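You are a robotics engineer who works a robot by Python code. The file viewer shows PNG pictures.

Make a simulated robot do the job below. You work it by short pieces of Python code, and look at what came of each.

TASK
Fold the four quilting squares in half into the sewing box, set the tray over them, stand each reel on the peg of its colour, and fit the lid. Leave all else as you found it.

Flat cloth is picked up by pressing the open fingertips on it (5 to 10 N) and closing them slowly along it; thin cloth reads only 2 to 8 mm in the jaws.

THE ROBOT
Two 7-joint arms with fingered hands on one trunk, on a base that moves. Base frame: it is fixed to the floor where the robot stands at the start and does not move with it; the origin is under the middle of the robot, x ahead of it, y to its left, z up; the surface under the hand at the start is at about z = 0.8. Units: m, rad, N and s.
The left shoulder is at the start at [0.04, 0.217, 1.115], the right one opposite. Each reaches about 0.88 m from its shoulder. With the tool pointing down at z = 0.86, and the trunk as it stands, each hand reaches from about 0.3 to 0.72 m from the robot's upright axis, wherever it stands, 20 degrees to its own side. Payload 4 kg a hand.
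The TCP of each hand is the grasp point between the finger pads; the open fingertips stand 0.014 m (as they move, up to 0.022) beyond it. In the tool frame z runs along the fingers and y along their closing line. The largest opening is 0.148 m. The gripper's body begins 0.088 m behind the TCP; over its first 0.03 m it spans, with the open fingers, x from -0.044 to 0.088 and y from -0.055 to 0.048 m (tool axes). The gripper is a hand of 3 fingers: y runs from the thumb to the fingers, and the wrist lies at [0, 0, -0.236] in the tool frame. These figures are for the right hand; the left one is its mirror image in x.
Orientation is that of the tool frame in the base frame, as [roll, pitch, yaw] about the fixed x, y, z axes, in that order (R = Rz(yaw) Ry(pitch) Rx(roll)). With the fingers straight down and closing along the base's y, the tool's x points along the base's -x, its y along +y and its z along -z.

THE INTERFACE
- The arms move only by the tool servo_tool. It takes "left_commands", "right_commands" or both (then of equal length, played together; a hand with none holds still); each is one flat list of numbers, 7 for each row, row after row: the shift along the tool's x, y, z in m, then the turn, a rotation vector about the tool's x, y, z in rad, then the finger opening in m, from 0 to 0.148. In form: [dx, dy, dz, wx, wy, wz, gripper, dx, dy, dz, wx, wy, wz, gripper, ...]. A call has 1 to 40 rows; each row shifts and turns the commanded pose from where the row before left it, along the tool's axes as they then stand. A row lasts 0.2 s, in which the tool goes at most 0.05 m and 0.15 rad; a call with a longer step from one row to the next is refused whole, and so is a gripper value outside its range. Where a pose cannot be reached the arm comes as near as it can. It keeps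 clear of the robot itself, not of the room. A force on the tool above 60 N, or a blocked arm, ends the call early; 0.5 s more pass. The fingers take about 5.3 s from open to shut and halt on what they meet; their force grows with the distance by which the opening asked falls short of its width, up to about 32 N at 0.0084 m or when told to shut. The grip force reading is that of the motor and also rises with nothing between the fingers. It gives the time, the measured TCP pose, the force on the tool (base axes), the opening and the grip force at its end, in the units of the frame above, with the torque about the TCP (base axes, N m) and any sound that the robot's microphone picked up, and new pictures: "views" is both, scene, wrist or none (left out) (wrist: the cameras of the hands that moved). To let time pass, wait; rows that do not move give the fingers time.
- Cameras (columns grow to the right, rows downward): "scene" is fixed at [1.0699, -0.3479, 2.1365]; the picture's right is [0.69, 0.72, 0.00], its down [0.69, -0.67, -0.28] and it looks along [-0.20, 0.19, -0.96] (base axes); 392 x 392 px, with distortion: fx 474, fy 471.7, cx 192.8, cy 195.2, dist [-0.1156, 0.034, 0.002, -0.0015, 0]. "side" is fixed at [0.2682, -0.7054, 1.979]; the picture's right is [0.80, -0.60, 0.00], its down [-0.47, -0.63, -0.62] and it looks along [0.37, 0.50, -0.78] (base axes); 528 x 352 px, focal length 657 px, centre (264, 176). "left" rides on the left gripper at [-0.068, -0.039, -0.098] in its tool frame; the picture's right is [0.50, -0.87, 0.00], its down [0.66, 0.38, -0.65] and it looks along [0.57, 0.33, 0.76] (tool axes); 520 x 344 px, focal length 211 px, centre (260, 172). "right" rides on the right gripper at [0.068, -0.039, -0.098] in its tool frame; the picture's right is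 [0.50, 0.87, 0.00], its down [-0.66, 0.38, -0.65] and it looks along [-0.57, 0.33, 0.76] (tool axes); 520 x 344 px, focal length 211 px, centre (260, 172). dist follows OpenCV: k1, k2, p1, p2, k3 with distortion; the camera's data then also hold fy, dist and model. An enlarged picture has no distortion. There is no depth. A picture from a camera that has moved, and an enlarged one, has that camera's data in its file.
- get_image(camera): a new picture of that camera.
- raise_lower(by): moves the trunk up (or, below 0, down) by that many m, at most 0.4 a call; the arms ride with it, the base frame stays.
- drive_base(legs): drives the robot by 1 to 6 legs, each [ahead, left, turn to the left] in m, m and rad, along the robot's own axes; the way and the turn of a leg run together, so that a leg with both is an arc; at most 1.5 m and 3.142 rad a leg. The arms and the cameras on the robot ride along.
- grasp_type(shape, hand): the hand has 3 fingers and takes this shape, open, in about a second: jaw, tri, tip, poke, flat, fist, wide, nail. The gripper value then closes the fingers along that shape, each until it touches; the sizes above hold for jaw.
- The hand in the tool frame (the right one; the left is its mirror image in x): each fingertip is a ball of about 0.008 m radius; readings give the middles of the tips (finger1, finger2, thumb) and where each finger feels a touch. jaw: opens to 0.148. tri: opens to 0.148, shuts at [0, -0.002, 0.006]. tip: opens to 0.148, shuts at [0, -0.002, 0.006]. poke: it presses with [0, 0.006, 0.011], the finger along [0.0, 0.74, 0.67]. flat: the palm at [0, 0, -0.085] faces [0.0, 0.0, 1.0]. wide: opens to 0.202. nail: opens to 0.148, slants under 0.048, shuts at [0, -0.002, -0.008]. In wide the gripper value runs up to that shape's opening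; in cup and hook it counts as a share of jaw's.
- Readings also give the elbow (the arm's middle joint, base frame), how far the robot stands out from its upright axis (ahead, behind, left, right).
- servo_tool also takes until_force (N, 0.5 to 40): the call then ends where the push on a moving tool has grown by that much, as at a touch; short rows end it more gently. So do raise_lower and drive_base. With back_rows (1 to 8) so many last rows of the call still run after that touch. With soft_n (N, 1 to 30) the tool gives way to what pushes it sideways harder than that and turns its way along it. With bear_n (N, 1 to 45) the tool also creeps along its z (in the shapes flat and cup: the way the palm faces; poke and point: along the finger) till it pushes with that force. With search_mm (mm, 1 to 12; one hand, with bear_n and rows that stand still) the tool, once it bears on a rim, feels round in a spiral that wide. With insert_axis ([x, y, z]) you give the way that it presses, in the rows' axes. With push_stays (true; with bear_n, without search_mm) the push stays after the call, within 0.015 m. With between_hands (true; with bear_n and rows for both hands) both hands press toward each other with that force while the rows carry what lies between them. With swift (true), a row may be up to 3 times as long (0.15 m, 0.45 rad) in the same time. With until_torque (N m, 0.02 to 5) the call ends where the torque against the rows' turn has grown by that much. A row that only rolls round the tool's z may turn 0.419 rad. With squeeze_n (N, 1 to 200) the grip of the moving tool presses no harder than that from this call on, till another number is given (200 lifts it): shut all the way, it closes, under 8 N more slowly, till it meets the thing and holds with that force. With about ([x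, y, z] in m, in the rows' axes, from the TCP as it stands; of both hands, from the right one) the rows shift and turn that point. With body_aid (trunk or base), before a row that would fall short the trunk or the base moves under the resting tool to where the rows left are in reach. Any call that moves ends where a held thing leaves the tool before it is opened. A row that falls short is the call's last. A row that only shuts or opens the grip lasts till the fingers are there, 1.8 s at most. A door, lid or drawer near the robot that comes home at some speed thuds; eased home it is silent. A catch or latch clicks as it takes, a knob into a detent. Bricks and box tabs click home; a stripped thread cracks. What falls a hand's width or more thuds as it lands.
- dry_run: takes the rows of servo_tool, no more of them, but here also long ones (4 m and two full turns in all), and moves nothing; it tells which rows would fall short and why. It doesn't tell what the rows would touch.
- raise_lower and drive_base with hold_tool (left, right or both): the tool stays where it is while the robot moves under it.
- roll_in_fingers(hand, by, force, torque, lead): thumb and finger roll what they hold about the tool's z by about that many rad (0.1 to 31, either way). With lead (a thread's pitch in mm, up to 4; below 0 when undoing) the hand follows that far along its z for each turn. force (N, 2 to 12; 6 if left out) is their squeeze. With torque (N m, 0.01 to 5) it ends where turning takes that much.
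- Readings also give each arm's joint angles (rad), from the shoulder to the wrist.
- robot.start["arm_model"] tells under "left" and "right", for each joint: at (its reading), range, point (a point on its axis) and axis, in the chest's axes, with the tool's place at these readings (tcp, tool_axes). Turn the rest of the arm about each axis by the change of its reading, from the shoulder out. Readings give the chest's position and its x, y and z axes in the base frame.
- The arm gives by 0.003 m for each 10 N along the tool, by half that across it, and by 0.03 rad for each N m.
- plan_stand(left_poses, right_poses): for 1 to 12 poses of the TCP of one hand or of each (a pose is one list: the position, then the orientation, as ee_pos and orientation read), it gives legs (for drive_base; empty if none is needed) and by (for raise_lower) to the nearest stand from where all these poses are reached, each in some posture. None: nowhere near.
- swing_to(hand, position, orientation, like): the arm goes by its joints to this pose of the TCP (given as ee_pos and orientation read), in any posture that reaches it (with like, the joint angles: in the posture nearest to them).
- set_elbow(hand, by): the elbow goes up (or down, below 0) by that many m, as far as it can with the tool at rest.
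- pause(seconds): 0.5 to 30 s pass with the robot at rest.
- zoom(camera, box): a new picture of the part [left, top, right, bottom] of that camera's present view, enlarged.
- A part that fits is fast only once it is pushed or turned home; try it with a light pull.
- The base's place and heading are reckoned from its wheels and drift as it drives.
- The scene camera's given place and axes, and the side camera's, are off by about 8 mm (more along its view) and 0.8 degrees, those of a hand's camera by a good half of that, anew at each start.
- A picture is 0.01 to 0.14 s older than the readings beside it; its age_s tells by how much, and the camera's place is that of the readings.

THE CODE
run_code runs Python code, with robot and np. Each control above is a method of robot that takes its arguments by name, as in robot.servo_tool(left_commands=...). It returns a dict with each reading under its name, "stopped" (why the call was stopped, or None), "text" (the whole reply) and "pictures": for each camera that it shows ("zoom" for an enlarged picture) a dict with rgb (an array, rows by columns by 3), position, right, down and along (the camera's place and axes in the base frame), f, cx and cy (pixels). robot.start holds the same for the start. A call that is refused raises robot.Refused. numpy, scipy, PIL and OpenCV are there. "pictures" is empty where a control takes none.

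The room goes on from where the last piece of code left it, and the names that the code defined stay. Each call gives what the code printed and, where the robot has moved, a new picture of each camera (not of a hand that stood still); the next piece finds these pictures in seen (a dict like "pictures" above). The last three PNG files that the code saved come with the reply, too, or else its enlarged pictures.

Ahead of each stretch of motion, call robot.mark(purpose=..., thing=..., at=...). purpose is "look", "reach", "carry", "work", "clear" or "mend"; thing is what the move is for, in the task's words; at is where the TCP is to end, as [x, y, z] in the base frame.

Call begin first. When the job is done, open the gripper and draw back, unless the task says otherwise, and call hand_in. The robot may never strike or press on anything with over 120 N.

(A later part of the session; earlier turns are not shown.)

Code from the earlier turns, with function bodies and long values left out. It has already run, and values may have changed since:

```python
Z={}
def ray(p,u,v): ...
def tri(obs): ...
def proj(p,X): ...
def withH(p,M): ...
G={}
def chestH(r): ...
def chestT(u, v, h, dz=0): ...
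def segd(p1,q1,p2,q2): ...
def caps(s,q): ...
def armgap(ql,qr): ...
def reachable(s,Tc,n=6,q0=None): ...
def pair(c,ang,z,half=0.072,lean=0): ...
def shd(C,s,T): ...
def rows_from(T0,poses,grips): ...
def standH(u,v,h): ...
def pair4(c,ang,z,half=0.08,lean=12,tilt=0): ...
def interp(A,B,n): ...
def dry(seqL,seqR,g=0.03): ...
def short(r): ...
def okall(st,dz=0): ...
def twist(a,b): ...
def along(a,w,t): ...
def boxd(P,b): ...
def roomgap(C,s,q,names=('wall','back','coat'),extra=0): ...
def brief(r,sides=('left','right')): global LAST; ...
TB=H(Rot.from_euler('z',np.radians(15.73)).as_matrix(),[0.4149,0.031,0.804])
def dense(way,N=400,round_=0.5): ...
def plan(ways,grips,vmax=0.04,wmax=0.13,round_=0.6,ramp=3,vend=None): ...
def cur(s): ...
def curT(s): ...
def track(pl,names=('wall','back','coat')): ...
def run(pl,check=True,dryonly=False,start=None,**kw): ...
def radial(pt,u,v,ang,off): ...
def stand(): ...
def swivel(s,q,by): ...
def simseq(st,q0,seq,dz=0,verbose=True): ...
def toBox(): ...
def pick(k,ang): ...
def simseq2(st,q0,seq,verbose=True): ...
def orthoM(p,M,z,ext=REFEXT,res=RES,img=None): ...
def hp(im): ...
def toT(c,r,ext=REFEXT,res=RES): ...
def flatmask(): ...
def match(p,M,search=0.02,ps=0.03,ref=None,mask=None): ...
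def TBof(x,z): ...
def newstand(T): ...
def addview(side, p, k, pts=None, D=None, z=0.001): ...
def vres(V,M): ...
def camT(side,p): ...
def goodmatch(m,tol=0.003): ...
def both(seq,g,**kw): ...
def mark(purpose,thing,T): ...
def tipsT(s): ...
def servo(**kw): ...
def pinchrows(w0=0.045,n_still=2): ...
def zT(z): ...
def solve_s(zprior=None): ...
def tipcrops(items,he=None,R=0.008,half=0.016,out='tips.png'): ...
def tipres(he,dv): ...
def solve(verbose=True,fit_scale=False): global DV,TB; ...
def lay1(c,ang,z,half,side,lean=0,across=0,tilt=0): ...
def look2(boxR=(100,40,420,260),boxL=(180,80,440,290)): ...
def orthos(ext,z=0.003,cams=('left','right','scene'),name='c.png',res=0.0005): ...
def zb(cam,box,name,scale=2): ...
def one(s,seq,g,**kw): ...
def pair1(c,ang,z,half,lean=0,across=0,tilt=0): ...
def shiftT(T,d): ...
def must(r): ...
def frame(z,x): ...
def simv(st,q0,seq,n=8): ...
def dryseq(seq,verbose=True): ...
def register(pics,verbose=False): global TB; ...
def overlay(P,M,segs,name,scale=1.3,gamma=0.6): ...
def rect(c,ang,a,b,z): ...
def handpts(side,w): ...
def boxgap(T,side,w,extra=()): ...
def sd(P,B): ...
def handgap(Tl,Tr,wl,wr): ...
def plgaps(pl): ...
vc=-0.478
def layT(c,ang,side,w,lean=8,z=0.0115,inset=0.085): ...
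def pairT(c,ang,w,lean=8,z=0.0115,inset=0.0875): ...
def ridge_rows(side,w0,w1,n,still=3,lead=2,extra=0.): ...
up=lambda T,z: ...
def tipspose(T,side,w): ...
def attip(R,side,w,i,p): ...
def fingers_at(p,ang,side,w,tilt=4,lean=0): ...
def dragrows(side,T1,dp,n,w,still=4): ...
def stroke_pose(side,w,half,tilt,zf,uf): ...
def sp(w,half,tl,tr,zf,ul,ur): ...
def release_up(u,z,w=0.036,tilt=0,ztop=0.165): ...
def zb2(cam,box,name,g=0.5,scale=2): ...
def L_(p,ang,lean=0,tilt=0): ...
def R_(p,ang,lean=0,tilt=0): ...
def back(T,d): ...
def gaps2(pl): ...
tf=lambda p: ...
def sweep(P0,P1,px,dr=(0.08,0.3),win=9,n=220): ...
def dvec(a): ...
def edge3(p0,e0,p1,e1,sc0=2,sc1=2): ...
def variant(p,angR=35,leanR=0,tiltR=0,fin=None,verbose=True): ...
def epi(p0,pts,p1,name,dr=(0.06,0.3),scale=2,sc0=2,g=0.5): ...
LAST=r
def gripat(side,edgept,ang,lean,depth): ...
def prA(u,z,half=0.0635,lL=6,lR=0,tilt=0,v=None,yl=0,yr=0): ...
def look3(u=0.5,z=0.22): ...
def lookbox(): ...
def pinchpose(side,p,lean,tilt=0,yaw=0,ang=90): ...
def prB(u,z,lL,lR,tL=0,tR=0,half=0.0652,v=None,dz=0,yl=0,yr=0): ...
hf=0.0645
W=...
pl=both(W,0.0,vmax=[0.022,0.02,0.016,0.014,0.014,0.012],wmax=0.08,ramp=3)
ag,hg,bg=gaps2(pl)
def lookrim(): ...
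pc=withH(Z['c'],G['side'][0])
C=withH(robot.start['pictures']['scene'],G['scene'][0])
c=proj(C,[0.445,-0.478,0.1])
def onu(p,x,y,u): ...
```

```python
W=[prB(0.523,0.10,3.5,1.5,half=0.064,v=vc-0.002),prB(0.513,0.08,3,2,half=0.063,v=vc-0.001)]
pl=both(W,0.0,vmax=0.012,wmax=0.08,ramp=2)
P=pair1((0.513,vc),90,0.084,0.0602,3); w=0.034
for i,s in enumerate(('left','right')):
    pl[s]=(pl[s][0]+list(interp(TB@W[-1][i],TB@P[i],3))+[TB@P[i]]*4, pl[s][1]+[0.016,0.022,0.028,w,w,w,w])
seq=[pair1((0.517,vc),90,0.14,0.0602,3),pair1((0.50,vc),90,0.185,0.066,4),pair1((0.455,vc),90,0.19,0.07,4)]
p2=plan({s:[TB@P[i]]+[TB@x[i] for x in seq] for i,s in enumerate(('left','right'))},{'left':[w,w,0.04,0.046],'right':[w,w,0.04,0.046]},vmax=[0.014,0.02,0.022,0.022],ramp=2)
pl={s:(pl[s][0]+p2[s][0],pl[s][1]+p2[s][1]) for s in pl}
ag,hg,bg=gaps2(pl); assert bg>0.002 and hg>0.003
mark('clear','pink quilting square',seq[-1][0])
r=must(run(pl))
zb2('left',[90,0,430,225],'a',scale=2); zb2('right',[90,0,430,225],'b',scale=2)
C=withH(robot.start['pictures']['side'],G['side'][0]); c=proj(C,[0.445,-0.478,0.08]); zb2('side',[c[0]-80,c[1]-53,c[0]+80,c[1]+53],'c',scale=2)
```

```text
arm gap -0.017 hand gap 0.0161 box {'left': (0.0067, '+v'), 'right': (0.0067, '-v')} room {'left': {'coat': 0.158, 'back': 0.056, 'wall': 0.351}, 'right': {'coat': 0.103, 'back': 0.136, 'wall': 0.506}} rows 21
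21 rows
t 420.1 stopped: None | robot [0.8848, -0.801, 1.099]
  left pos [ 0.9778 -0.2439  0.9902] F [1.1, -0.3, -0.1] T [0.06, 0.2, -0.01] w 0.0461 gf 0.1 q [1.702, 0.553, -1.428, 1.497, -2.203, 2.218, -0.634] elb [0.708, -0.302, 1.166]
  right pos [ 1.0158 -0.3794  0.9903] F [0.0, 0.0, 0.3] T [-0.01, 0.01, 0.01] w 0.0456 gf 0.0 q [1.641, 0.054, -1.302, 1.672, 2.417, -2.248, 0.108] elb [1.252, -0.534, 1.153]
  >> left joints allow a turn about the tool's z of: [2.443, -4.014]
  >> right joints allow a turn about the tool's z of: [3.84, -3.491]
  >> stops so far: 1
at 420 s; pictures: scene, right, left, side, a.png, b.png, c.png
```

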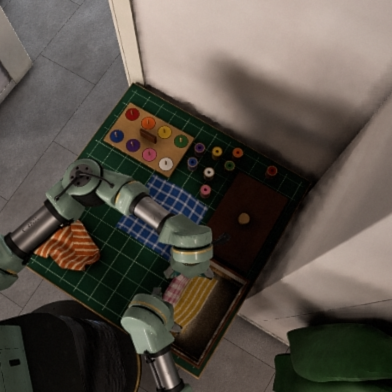

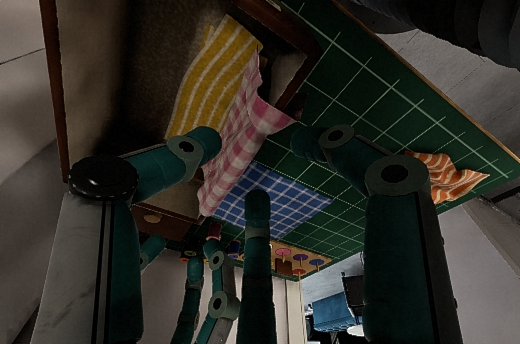

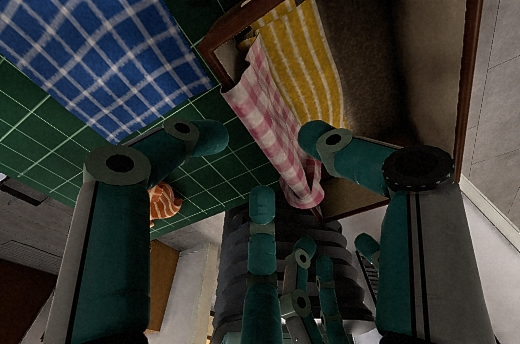

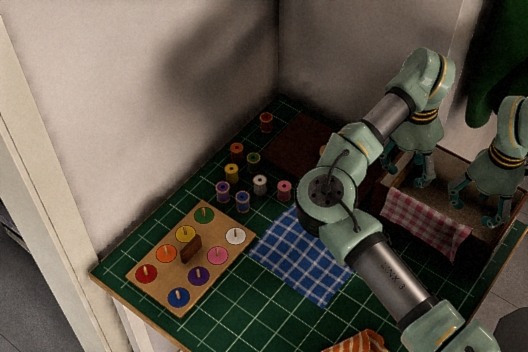

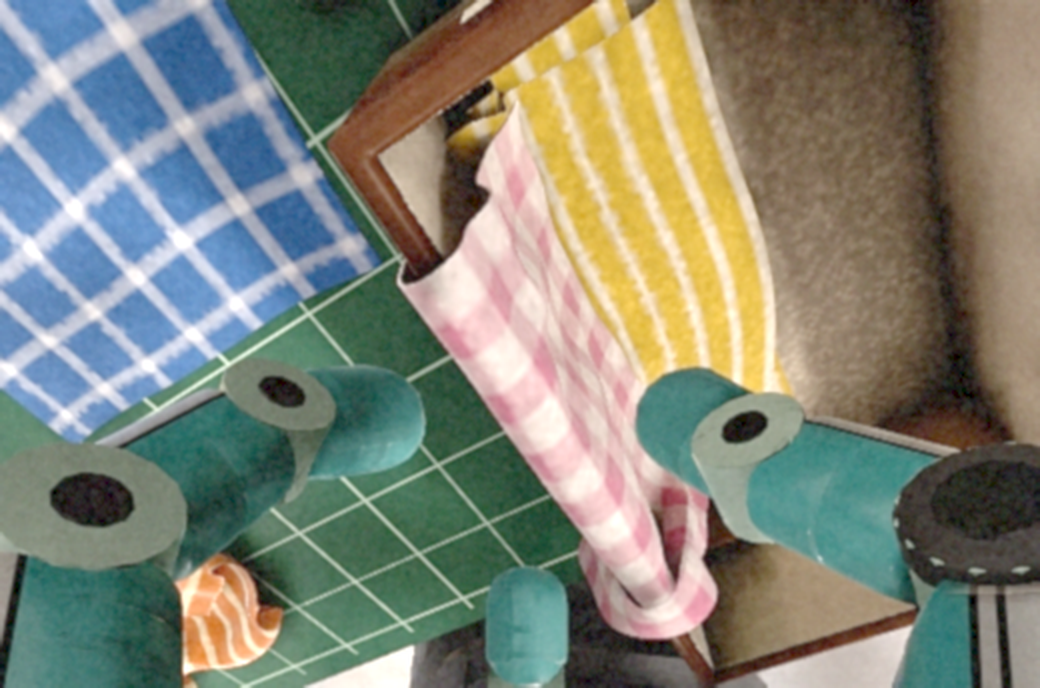

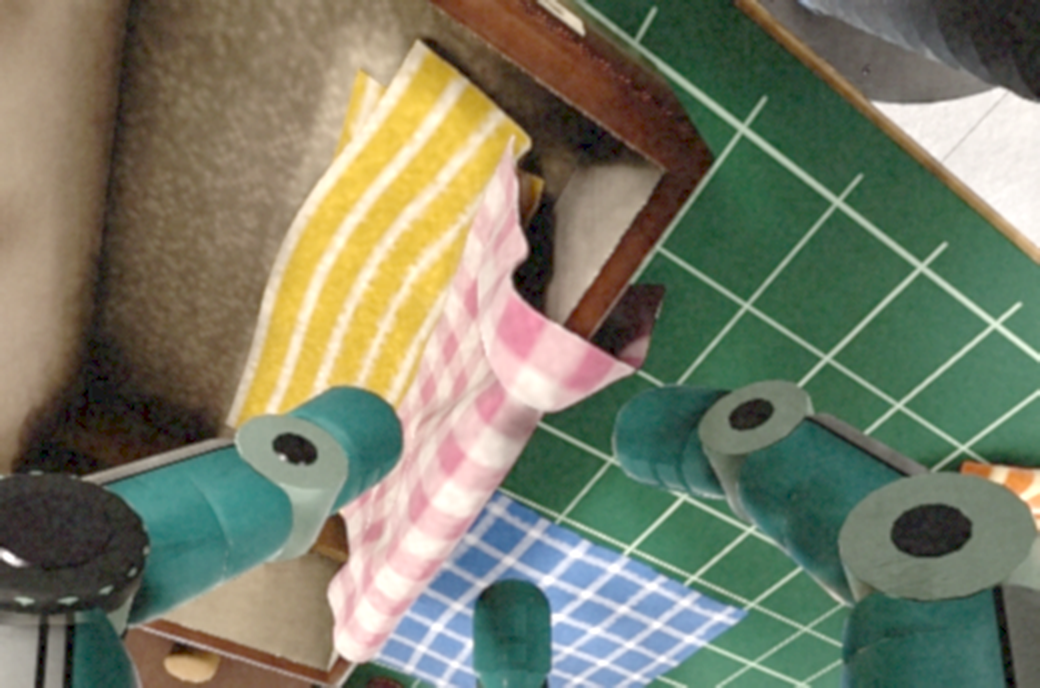

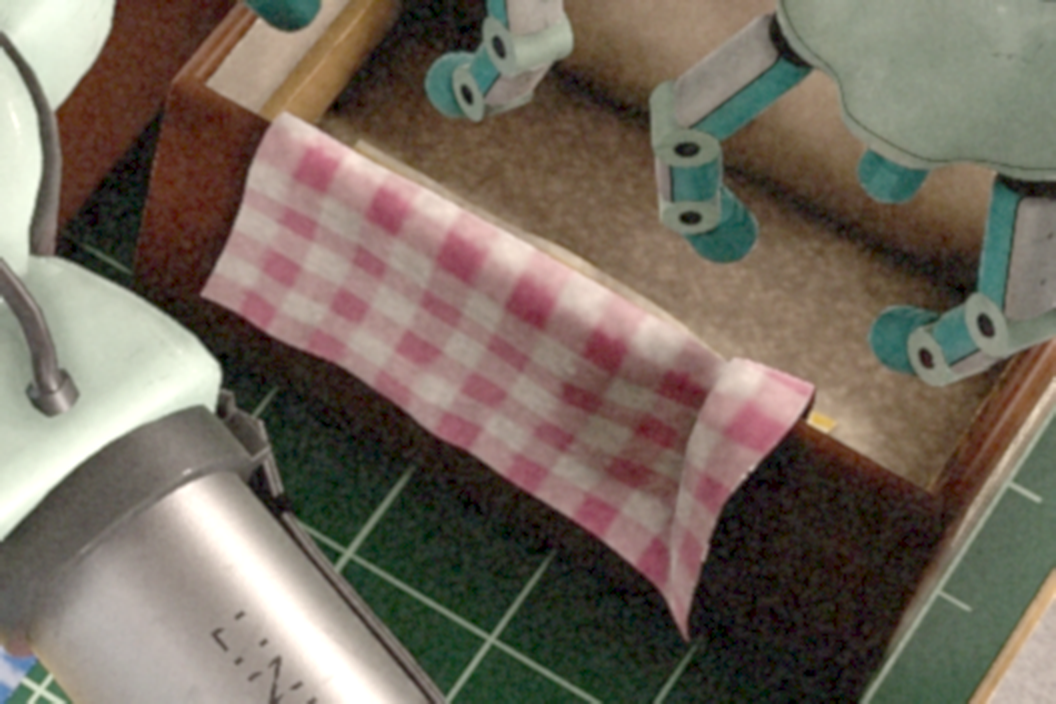

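```python
pb=withH(Z['b'],camT('right',Z['b'])); pa=withH(Z['a'],camT('left',Z['a'])); pc=withH(Z['c'],G['side'][0])
print('left end top',tri([(pa,450/2,258/2),(pc,287/2,113/2)]),tri([(pa,402/2,283/2),(pb,352/2,660/2)]))
print('inner corner B',tri([(pa,510/2,98/2),(pb,343/2,512/2)]), [np.round(onu(pa,255,49,u),3) for u in (0.455,0.465,0.475)])
print('inner corner A',[np.round(onu(pb,256,68,u),3) for u in (0.455,0.465,0.475)])
print('outer D',tri([(pb,663/2,288/2),(pc,688/2,638/2)]))
print('outer C',[np.round(onu(pc,101,147,u),3) for u in (0.425,0.435)])
print('cuff lip top',tri([(pb,545/2,410/2),(pc,738/2,358/2)]),tri([(pb,545/2,410/2),(pa,650/2,638/2)]))
print('cuff edge top',tri([(pb,575/2,335/2),(pc,812/2,386/2)]),'outer',tri([(pb,640/2,370/2),(pc,752/2,470/2)]))
for u in (0.441,0.449): print('rim',u,[np.round(np.array(proj(pa,[u,v,0.118]))*2) for v in (-0.349,-0.39,-0.6)])
```

```text
left end top (array([ 0.4506, -0.383 ,  0.1178]), [0.0006, 0.0006]) (array([ 0.4406, -0.3804,  0.1212]), [0.0029, 0.0029])
inner corner B (array([ 0.4698, -0.3748,  0.0337]), [0.0034, 0.0034]) [array([ 0.455, -0.411, -0.194]), array([ 0.465, -0.391, -0.069]), array([ 0.475, -0.371,  0.055])]
inner corner A [array([ 0.455, -0.509, -0.239]), array([ 0.465, -0.538, -0.108]), array([ 0.475, -0.568,  0.024])]
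outer D (array([ 0.4058, -0.5596,  0.0486]), [0.0006, 0.0006])
outer C [array([ 0.425, -0.38 ,  0.048]), array([ 0.435, -0.376,  0.033])]
cuff lip top (array([ 0.4434, -0.5374,  0.1301]), [0.0015, 0.0015]) (array([ 0.4405, -0.5381,  0.1293]), [0.0022, 0.0022])
cuff edge top (array([ 0.4483, -0.5591,  0.129 ]), [0.0019, 0.0019]) outer (array([ 0.4223, -0.5557,  0.1158]), [0.0003, 0.0003])
rim 0.441 [array([329., 147.]), array([436., 302.]), array([702., 684.])]
rim 0.449 [array([357., 126.]), array([462., 287.]), array([719., 679.])]
at 420 s; pictures: none, as the robot has not moved
```

```python
for vl,vr,ll,lr,w in ((-0.412,-0.516,8,10,0.036),(-0.412,-0.516,10,14,0.036),(-0.412,-0.52,10,12,0.034),(-0.415,-0.52,12,12,0.034)):
    a=L_((0.440,vl,0.118),90,ll); b=R_((0.440,vr,0.120),90,lr)
    pl=both([(up(a,0.03),up(b,0.03)),(a,b)],[0.046,w,w],vmax=0.02)
    print(vl,vr,ll,lr,w,np.round(tipspose(b,'right',w),3).tolist()); gaps2(pl)
```

```text
-0.412 -0.516 8 10 0.036 [[0.427, -0.537, 0.11], [0.427, -0.493, 0.118], [0.466, -0.515, 0.114]]
arm gap 0.013 hand gap 0.0096 box {'left': (0.0047, '-u'), 'right': (0.0047, '-u')} room {'left': {'coat': 0.229, 'back': 0.126, 'wall': 0.339}, 'right': {'coat': 0.11, 'back': 0.2, 'wall': 0.51}} rows 7
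-0.412 -0.516 10 14 0.036 [[0.427, -0.536, 0.109], [0.427, -0.493, 0.12], [0.466, -0.515, 0.114]]
arm gap 0.015 hand gap 0.0153 box {'left': (0.0047, '-u'), 'right': (0.0047, '-u')} room {'left': {'coat': 0.229, 'back': 0.126, 'wall': 0.331}, 'right': {'coat': 0.11, 'back': 0.201, 'wall': 0.52}} rows 7
-0.412 -0.52 10 12 0.034 [[0.428, -0.54, 0.11], [0.428, -0.498, 0.119], [0.465, -0.519, 0.114]]
arm gap 0.015 hand gap 0.018 box {'left': (0.0042, '-u'), 'right': (0.0042, '-u')} room {'left': {'coat': 0.229, 'back': 0.126, 'wall': 0.331}, 'right': {'coat': 0.11, 'back': 0.201, 'wall': 0.52}} rows 7
-0.415 -0.52 12 12 0.034 [[0.428, -0.54, 0.11], [0.428, -0.498, 0.119], [0.465, -0.519, 0.114]]
arm gap 0.015 hand gap 0.0168 box {'left': (0.0042, '-u'), 'right': (0.0042, '-u')} room {'left': {'coat': 0.229, 'back': 0.126, 'wall': 0.326}, 'right': {'coat': 0.11, 'back': 0.201, 'wall': 0.52}} rows 7
at 420 s; pictures: none, as the robot has not moved
```

```python
a=L_((0.441,-0.417,0.118),90,8); b=R_((0.441,-0.521,0.120),90,10)
pl=both([(up(a,0.032),up(b,0.032)),(a,b)],[0.046,0.038,0.036],vmax=[0.02,0.016,0.012],ramp=2)
ag,hg,bg=gaps2(pl); assert hg>0.004
mark('reach','pink quilting square',a)
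r=must(run(pl))
r=servo(left_commands=[0,0,0,0,0,0,0.0]*2,right_commands=[0,0,0,0,0,0,0.0]*2,squeeze_n=1.5)
print(np.round(tipsT('left'),4),np.round(tipsT('right'),4))
zb2('left',[130,60,390,232],'a',scale=2); zb2('right',[130,60,390,232],'b',scale=2)
C=withH(robot.start['pictures']['side'],G['side'][0]); c=proj(C,[0.445,-0.478,0.1]); zb2('side',[c[0]-70,c[1]-46,c[0]+70,c[1]+46],'c',scale=2)
```

```text
arm gap 0.013 hand gap 0.0092 box {'left': (0.0037, '-u'), 'right': (0.0037, '-u')} room {'left': {'coat': 0.23, 'back': 0.127, 'wall': 0.344}, 'right': {'coat': 0.11, 'back': 0.201, 'wall': 0.515}} rows 6
6 rows
t 421.8 stopped: None | robot [0.8848, -0.801, 1.099]
  left pos [ 0.9662 -0.2564  0.9185] F [0.3, -0.3, 0.9] T [0.05, 0.07, 0.02] w 0.0371 gf 0.0 q [1.525, 0.606, -1.374, 1.566, -2.211, 2.135, -0.583] elb [0.69, -0.299, 1.11]
  right pos [ 0.9948 -0.3562  0.921 ] F [0.2, 0.1, 0.7] T [-0.05, 0.04, 0.03] w 0.0352 gf 0.0 q [1.419, 0.016, -1.262, 1.714, 2.103, -2.224, 0.086] elb [1.239, -0.529, 1.071]
  >> left joints allow a turn about the tool's z of: [2.443, -4.014]
  >> right joints allow a turn about the tool's z of: [4.014, -3.316]
  >> stops so far: 1
t 423.6 stopped: None | robot [0.8847, -0.801, 1.099]
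  left pos [ 0.9657 -0.2567  0.9192] F [-0.9, -0.9, 2.2] T [-0.02, 0.1, 0.02] w 0.0053 gf 1.6 q [1.527, 0.604, -1.375, 1.564, -2.21, 2.136, -0.585] elb [0.69, -0.299, 1.11]
  right pos [ 0.9946 -0.3566  0.9219] F [-1.9, -0.3, 3.3] T [-0.04, 0.04, 0.01] w 0.0055 gf 1.4 q [1.419, 0.017, -1.262, 1.714, 2.105, -2.224, 0.086] elb [1.239, -0.529, 1.072]
  >> left_touch: [-, -, [-0.0001, -0.007, 0.0071]]
  >> left joints allow a turn about the tool's z of: [2.443, -4.014]
  >> right joints allow a turn about the tool's z of: [4.014, -3.316]
  >> stops so far: 1
[[ 0.4302 -0.4095  0.1111]
 [ 0.4318 -0.429   0.1125]
 [ 0.4535 -0.4183  0.1117]] [[ 0.43   -0.5299  0.112 ]
 [ 0.4312 -0.5082  0.1163]
 [ 0.4542 -0.5196  0.114 ]]
at 424 s; pictures: scene, right, left, side, a.png, b.png, c.png
```

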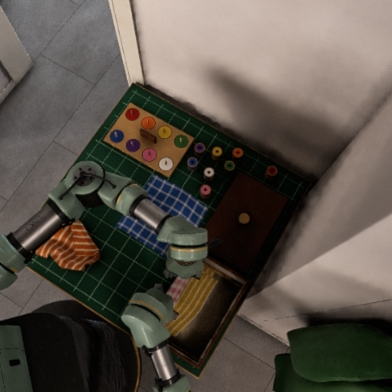

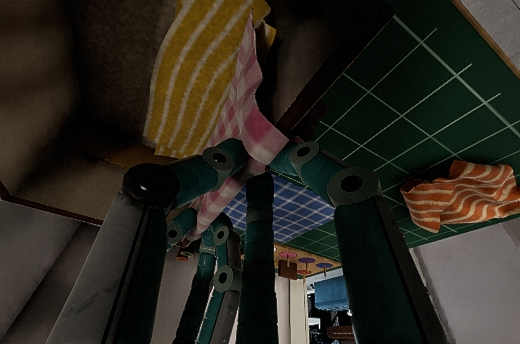

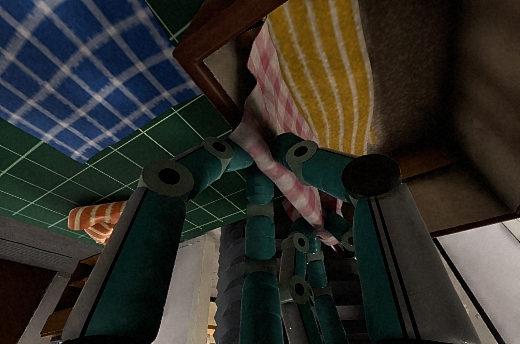

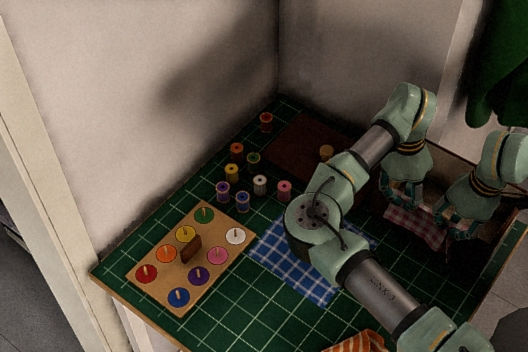

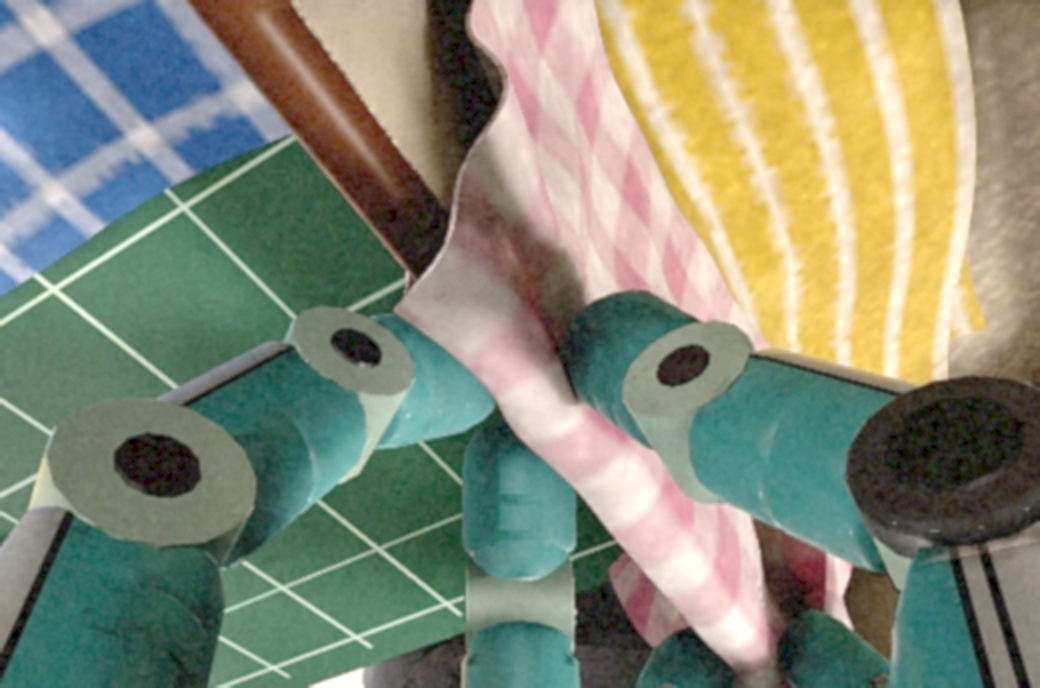

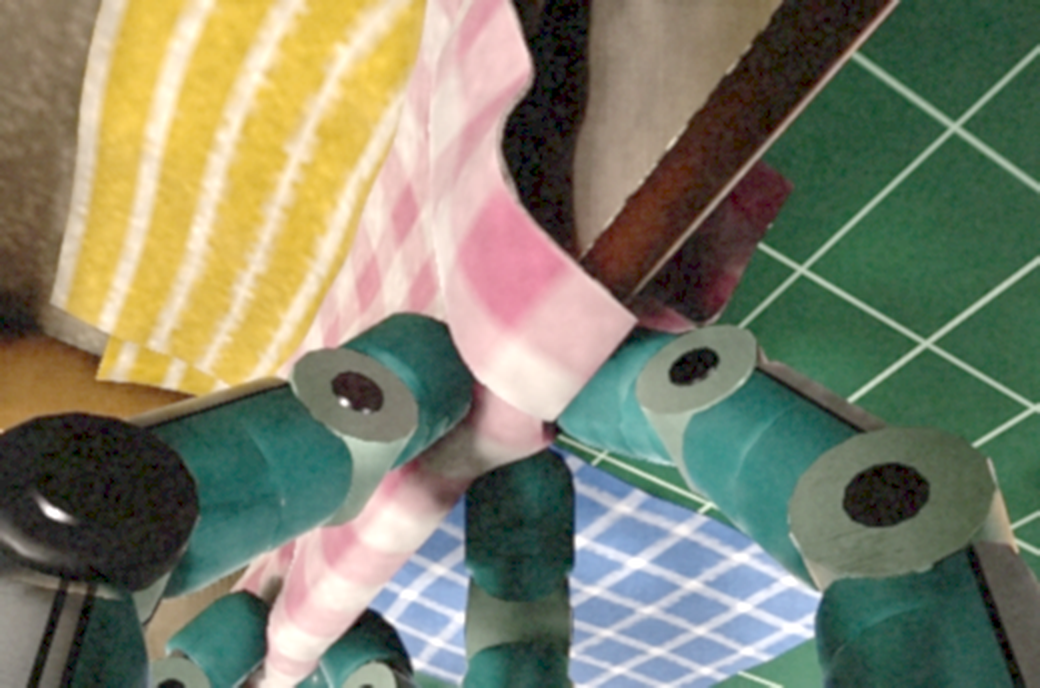

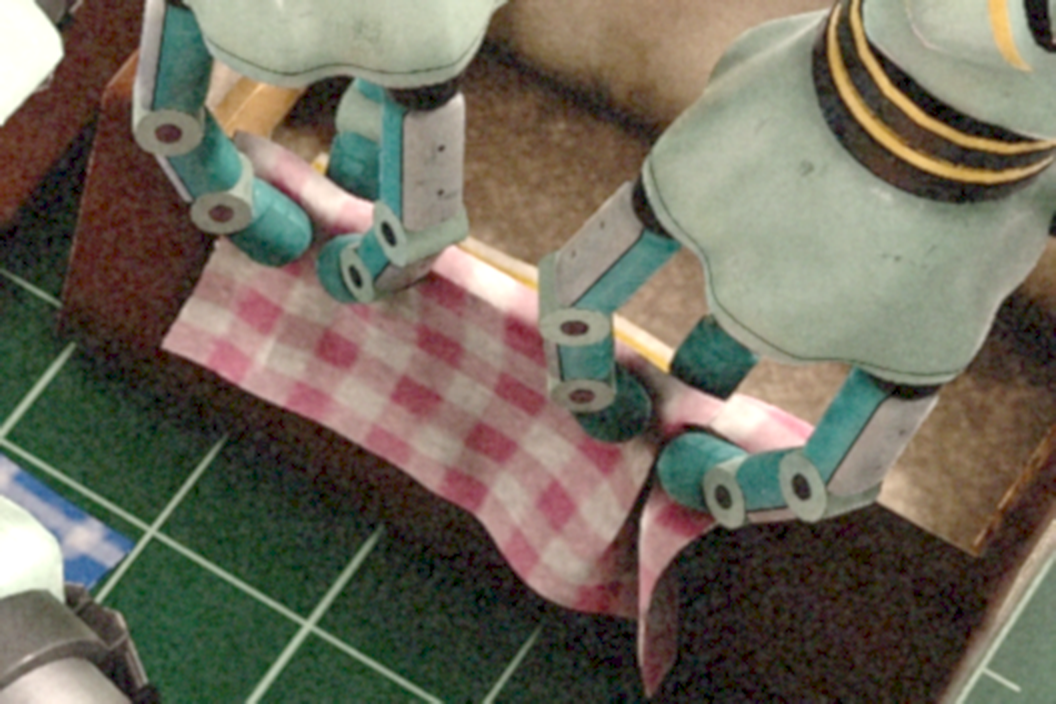

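```python
r=servo(left_commands=[0,0,0,0,0,0,0.0],squeeze_n=5)
T=curT('right'); T1=R_((T[0,3],-0.548,T[2,3]),90,7)
pl=one('right',[T1],0.0,vmax=0.005,ramp=2)
mark('work','pink quilting square',T1)
r=run(pl,until_force=9)
print(np.round(tipsT('left'),4),np.round(tipsT('right'),4),LAST['left_wrist_force'])
zb2('left',[130,60,390,300],'a',scale=1.6); zb2('right',[130,20,390,232],'b',scale=2)
zb2('side',[c[0]-70,c[1]-40,c[0]+70,c[1]+52],'c',scale=2)
```

```text
t 424.2 stopped: None | robot [0.8848, -0.801, 1.099]
  left pos [ 0.9658 -0.2568  0.919 ] F [-1.1, -0.9, 1.9] T [-0.06, 0.09, 0.0] w 0.0065 gf 5.4 q [1.527, 0.604, -1.375, 1.564, -2.21, 2.136, -0.585] elb [0.69, -0.299, 1.11]
  >> left_touch: [[-0.0059, 0.0014, 0.0049], [0.009, 0.0012, 0.0065], [0.0001, -0.0078, 0.0074]]
  >> left joints allow a turn about the tool's z of: [2.443, -4.014]
  >> stops so far: 1
7 rows
t 425.8 stopped: stopped in row 5 (right hand): the force on the tool changed by as much as was asked; the commanded pose now lies on the row's line, as far along as the tool got | robot [0.8848, -0.8011, 1.099]
  right pos [ 0.9973 -0.3669  0.9213] F [-2.2, -1.1, 2.4] T [0.03, 0.04, 0.03] w 0.0049 gf 1.4 q [1.438, 0.03, -1.285, 1.735, 2.14, -2.215, 0.106] elb [1.244, -0.531, 1.078]
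  >> left_touch: [[-0.0019, 0.0031, 0.0048], [0.0049, 0.0031, 0.0056], [-0.0001, -0.006, 0.0077]]
  >> right_touch: [-, -, [0.0008, -0.0071, 0.007]]
  >> right joints allow a turn about the tool's z of: [4.014, -3.491]
  >> stops so far: 1
  >> stopped in row 5 (right hand): the force on the tool changed by as much as was asked; the commanded pose now lies on the row's line, as far along as the tool got
[[ 0.4316 -0.4148  0.1131]
 [ 0.4312 -0.4261  0.1139]
 [ 0.4533 -0.4188  0.1116]] [[ 0.4304 -0.5373  0.1144]
 [ 0.4307 -0.5206  0.1153]
 [ 0.454  -0.5305  0.1134]] [-1.5, -1.7, 1.7]
at 427 s; pictures: scene, right, side, a.png, b.png, c.png
```

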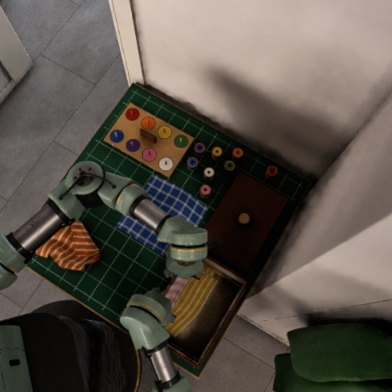

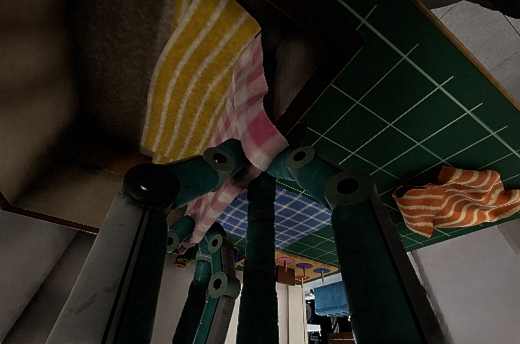

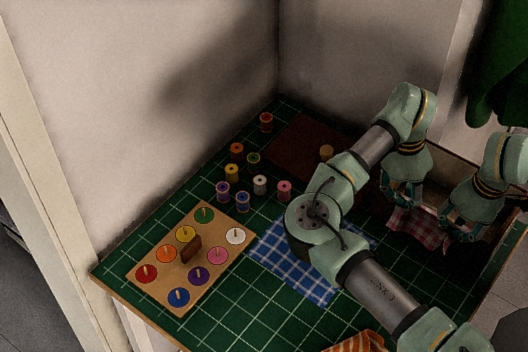

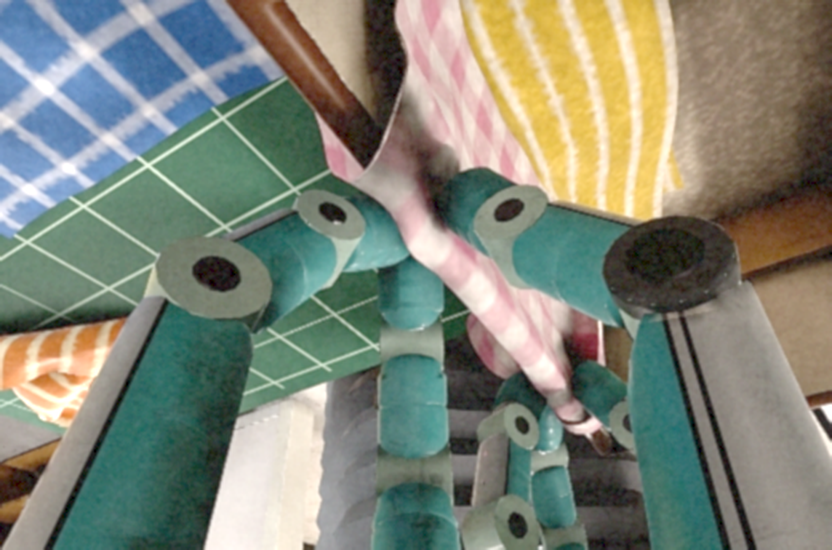

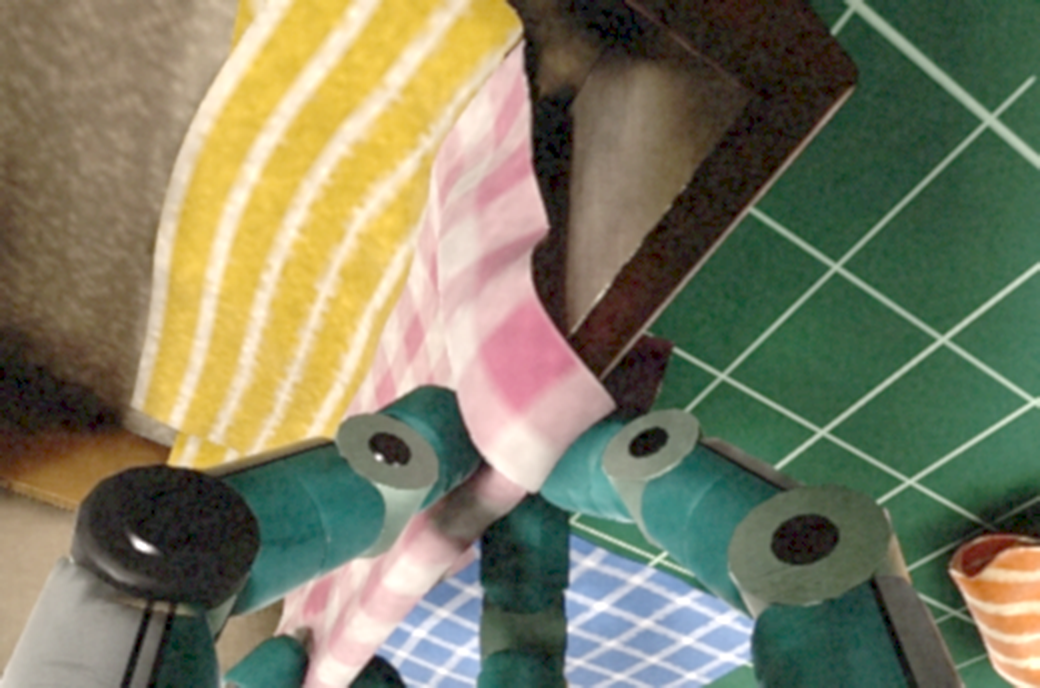

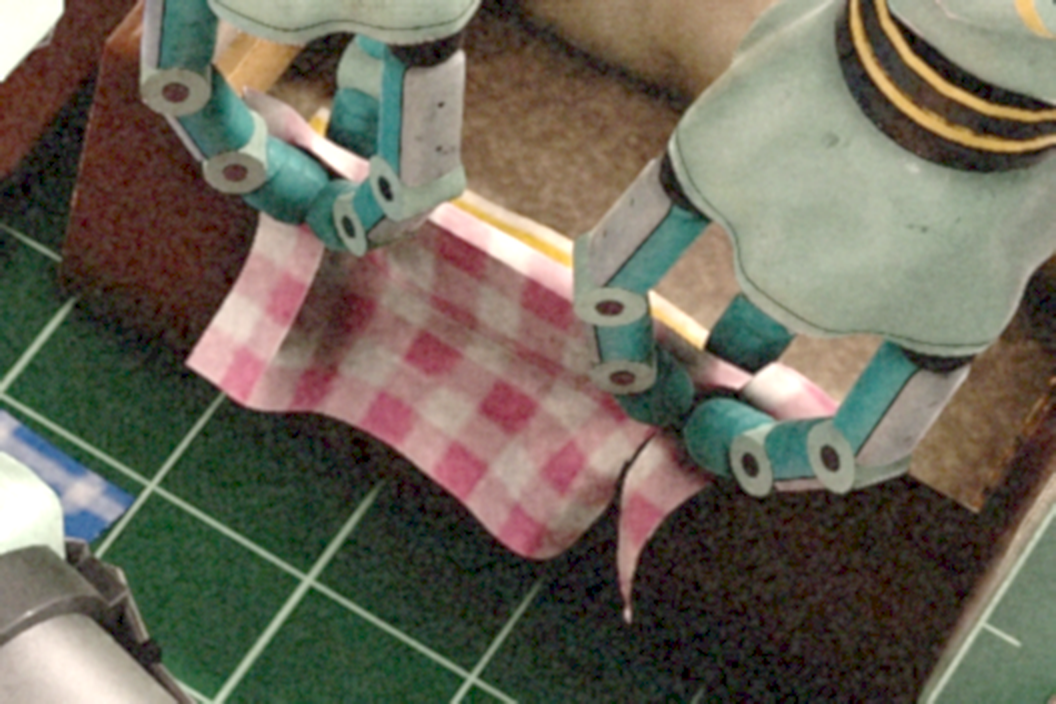

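```python
TL=curT('left'); TR=curT('right')
a=L_((0.438,TL[1,3],0.1185),90,8); b=R_((0.4375,TR[1,3]+0.002,0.1205),90,8)
pl={'left':([TB@x for x in interp(TL,a,3)]+[TB@a]*2,[0.016,0.022,0.028,0.028,0.028]),'right':([TB@x for x in interp(TR,b,3)]+[TB@b]*2,[0.016,0.022,0.027,0.027,0.027])}
mark('mend','pink quilting square',b)
r=must(run(pl))
r=servo(left_commands=[0,0,0,0,0,0,0.0],squeeze_n=1)
b1=R_((0.4375,-0.574,0.1195),90,3)
pl=one('right',[b1],0.027,vmax=0.005,ramp=2)
r=run(pl,until_force=6)
print(np.round(tipsT('left'),4),np.round(tipsT('right'),4),LAST['left_wrist_force'])
zb2('left',[130,60,390,300],'a',scale=1.6); zb2('right',[130,60,390,272],'b',scale=2)
zb2('side',[c[0]-70,c[1]-40,c[0]+70,c[1]+52],'c',scale=2)
```

```text
5 rows
t 428.2 stopped: None | robot [0.8848, -0.801, 1.099]
  left pos [ 0.9644 -0.2573  0.9191] F [0.3, 0.4, -0.1] T [-0.08, 0.06, -0.01] w 0.0294 gf 0.1 q [1.525, 0.611, -1.374, 1.574, -2.21, 2.136, -0.579] elb [0.688, -0.3, 1.11]
  right pos [ 0.9951 -0.3651  0.9206] F [-0.4, -0.2, -0.1] T [0.02, -0.06, 0.01] w 0.0276 gf 0.1 q [1.447, 0.017, -1.295, 1.716, 2.15, -2.217, 0.106] elb [1.24, -0.528, 1.081]
  >> left joints allow a turn about the tool's z of: [2.443, -4.014]
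  >> right joints allow a turn about the tool's z of: [4.014, -3.491]
  >> stops so far: 1
t 430.5 stopped: None | robot [0.8847, -0.801, 1.099]
  left pos [ 0.9632 -0.2576  0.92  ] F [-2.4, -1.2, 3.2] T [0.09, 0.11, -0.01] w 0.0022 gf 1.4 q [1.529, 0.611, -1.374, 1.574, -2.21, 2.138, -0.581] elb [0.687, -0.3, 1.11]
  >> left joints allow a turn about the tool's z of: [2.443, -4.014]
  >> stops so far: 1
10 rows
t 433.0 stopped: None | robot [0.8848, -0.801, 1.099]
  right pos [ 1.0062 -0.4079  0.9197] F [-0.3, 1.1, -0.4] T [-0.2, -0.06, 0.01] w 0.0274 gf 0.2 q [1.503, 0.072, -1.363, 1.819, 2.274, -2.19, 0.18] elb [1.258, -0.535, 1.099]
  >> right joints allow a turn about the tool's z of: [4.014, -3.491]
  >> stops so far: 1
[[ 0.4311 -0.4138  0.1114]
 [ 0.4313 -0.4251  0.1125]
 [ 0.4541 -0.4182  0.1125]] [[ 0.4267 -0.5926  0.1124]
 [ 0.427  -0.5544  0.1138]
 [ 0.4585 -0.5729  0.1132]] [-3.2, -0.7, 3.3]
at 434 s; pictures: scene, right, left, side, a.png, b.png, c.png
```

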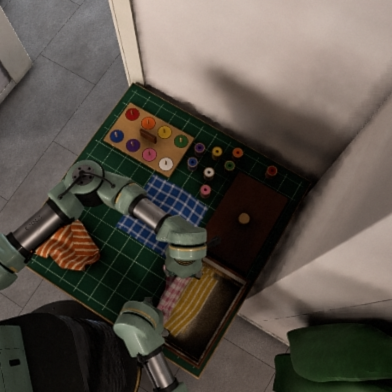

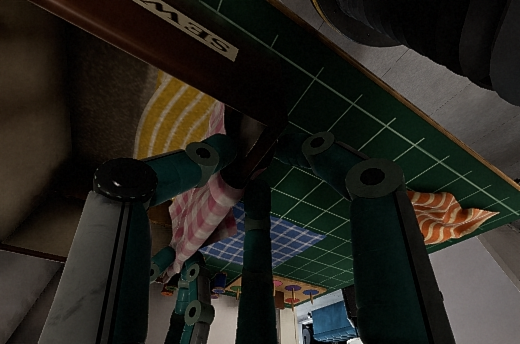

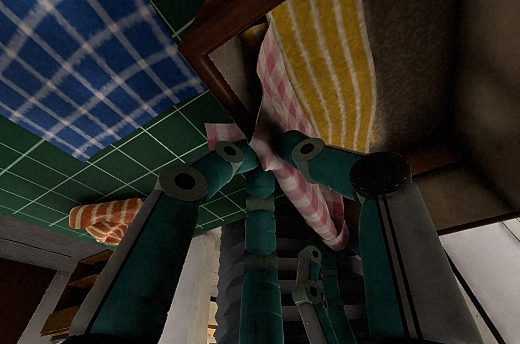

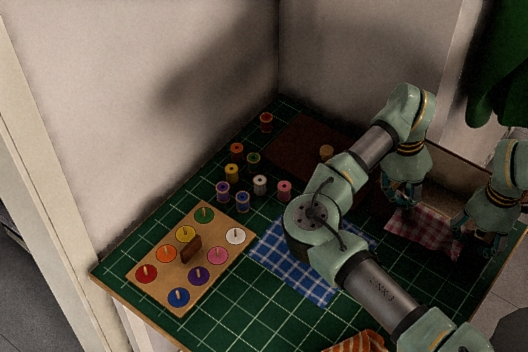

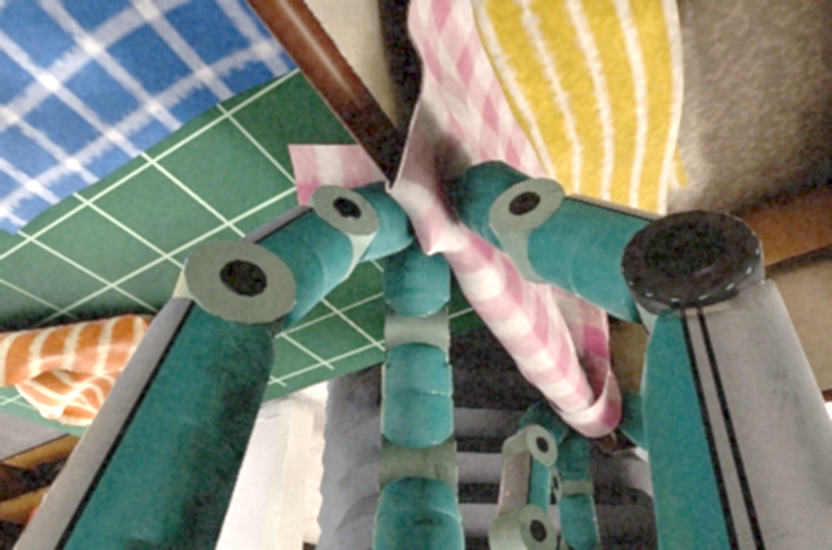

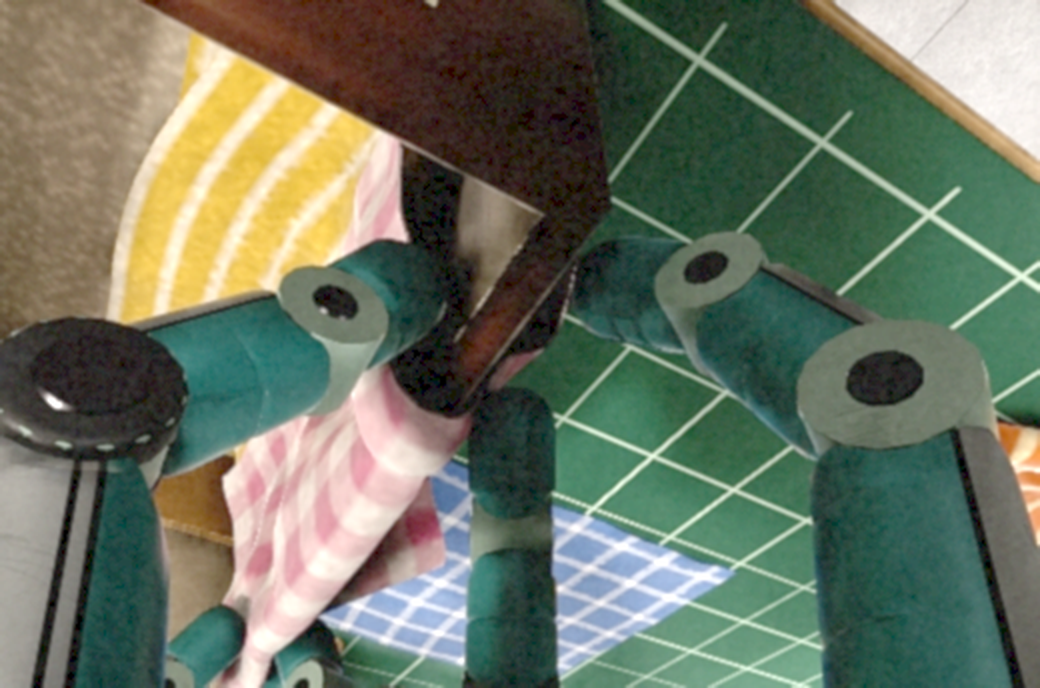

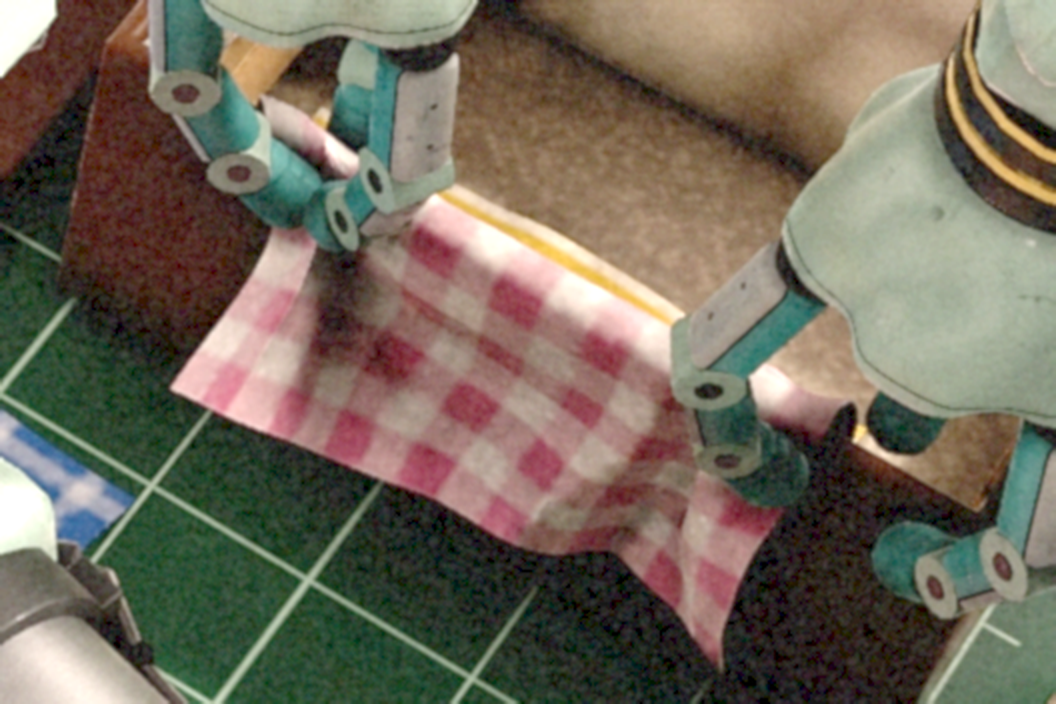

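```python
TL=curT('left'); TR=curT('right')
a=L_((0.438,-0.417,0.1165),90,4); b=R_((0.438,-0.541,0.1165),90,3)
b_=R_((0.436,-0.572,0.1195),90,3); b__=R_((0.436,-0.543,0.1175),90,3)
Ls=[TB@x for x in [TL,TL,TL]+list(interp(TL,a,5))+[a]*4]
Rs=[TB@x for x in list(interp(TR,b_,3))+list(interp(b_,b__,4))+[b]*5]
pl={'left':(Ls,[0.016,0.022,0.028]+[0.031]*6+[0.026,0.021,0.021]),'right':(Rs,[0.033,0.038,0.04,0.04,0.04,0.04,0.04,0.036,0.031,0.026,0.021,0.021])}
ag,hg,bg=gaps2(pl)
mark('reach','pink quilting square',b)
r=must(run(pl,squeeze_n=2))
print(np.round(tipsT('left'),4),np.round(tipsT('right'),4))
pl=both([(up(a,0.015),up(b,0.015))],0.021,vmax=0.005,ramp=1)
r=run(pl)
zb2('left',[130,60,390,300],'a',scale=1.6); zb2('right',[130,60,390,272],'b',scale=1.6)
zb2('side',[c[0]-70,c[1]-40,c[0]+70,c[1]+52],'c',scale=2)
```

```text
arm gap -0.008 hand gap 0.0207 box {'left': (-0.0052, '-u'), 'right': (-0.0018, '-u')} room {'left': {'coat': 0.245, 'back': 0.141, 'wall': 0.344}, 'right': {'coat': 0.111, 'back': 0.205, 'wall': 0.508}} rows 12
12 rows
t 439.2 stopped: None | robot [0.8848, -0.801, 1.099]
  left pos [ 0.9656 -0.2569  0.9159] F [-1.3, 0.0, 0.1] T [-0.04, 0.07, 0.0] w 0.0218 gf 1.7 q [1.529, 0.613, -1.384, 1.632, -2.258, 2.117, -0.524] elb [0.687, -0.3, 1.11]
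  right pos [ 0.9976 -0.3767  0.9172] F [0.7, -0.7, -0.2] T [0.11, 0.09, 0.01] w 0.0257 gf 2.4 q [1.491, 0.01, -1.353, 1.676, 2.243, -2.203, 0.098] elb [1.238, -0.526, 1.095]
  >> left joints allow a turn about the tool's z of: [2.618, -3.84]
  >> right joints allow a turn about the tool's z of: [4.014, -3.491]
  >> stops so far: 1
[[ 0.4309 -0.4026  0.1091]
 [ 0.4306 -0.4316  0.112 ]
 [ 0.455  -0.4182  0.1109]] [[ 0.4284 -0.5573  0.1112]
 [ 0.4295 -0.5243  0.1127]
 [ 0.4567 -0.5412  0.1119]]
4 rows
t 440.4 stopped: stopped in row 4 (left hand): the held thing left the tool; the commanded pose is now the measured one | robot [0.8848, -0.801, 1.099]
  left pos [ 0.9653 -0.2569  0.9285] F [0.7, 0.4, -0.6] T [-0.08, 0.14, 0.0] w 0.0214 gf 0.1 q [1.559, 0.609, -1.391, 1.63, -2.25, 2.138, -0.532] elb [0.688, -0.299, 1.12]
  right pos [ 0.998  -0.3775  0.9288] F [0.9, -0.2, -0.3] T [0.04, 0.14, 0.01] w 0.024 gf 1.9 q [1.52, 0.012, -1.349, 1.667, 2.278, -2.201, 0.096] elb [1.239, -0.526, 1.106]
  >> left joints allow a turn about the tool's z of: [2.618, -3.84]
  >> right joints allow a turn about the tool's z of: [4.014, -3.491]
  >> stops so far: 1
  >> stopped in row 4 (left hand): the held thing left the tool; the commanded pose is now the measured one
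at 441 s; pictures: scene, right, left, side, a.png, b.png, c.png
```

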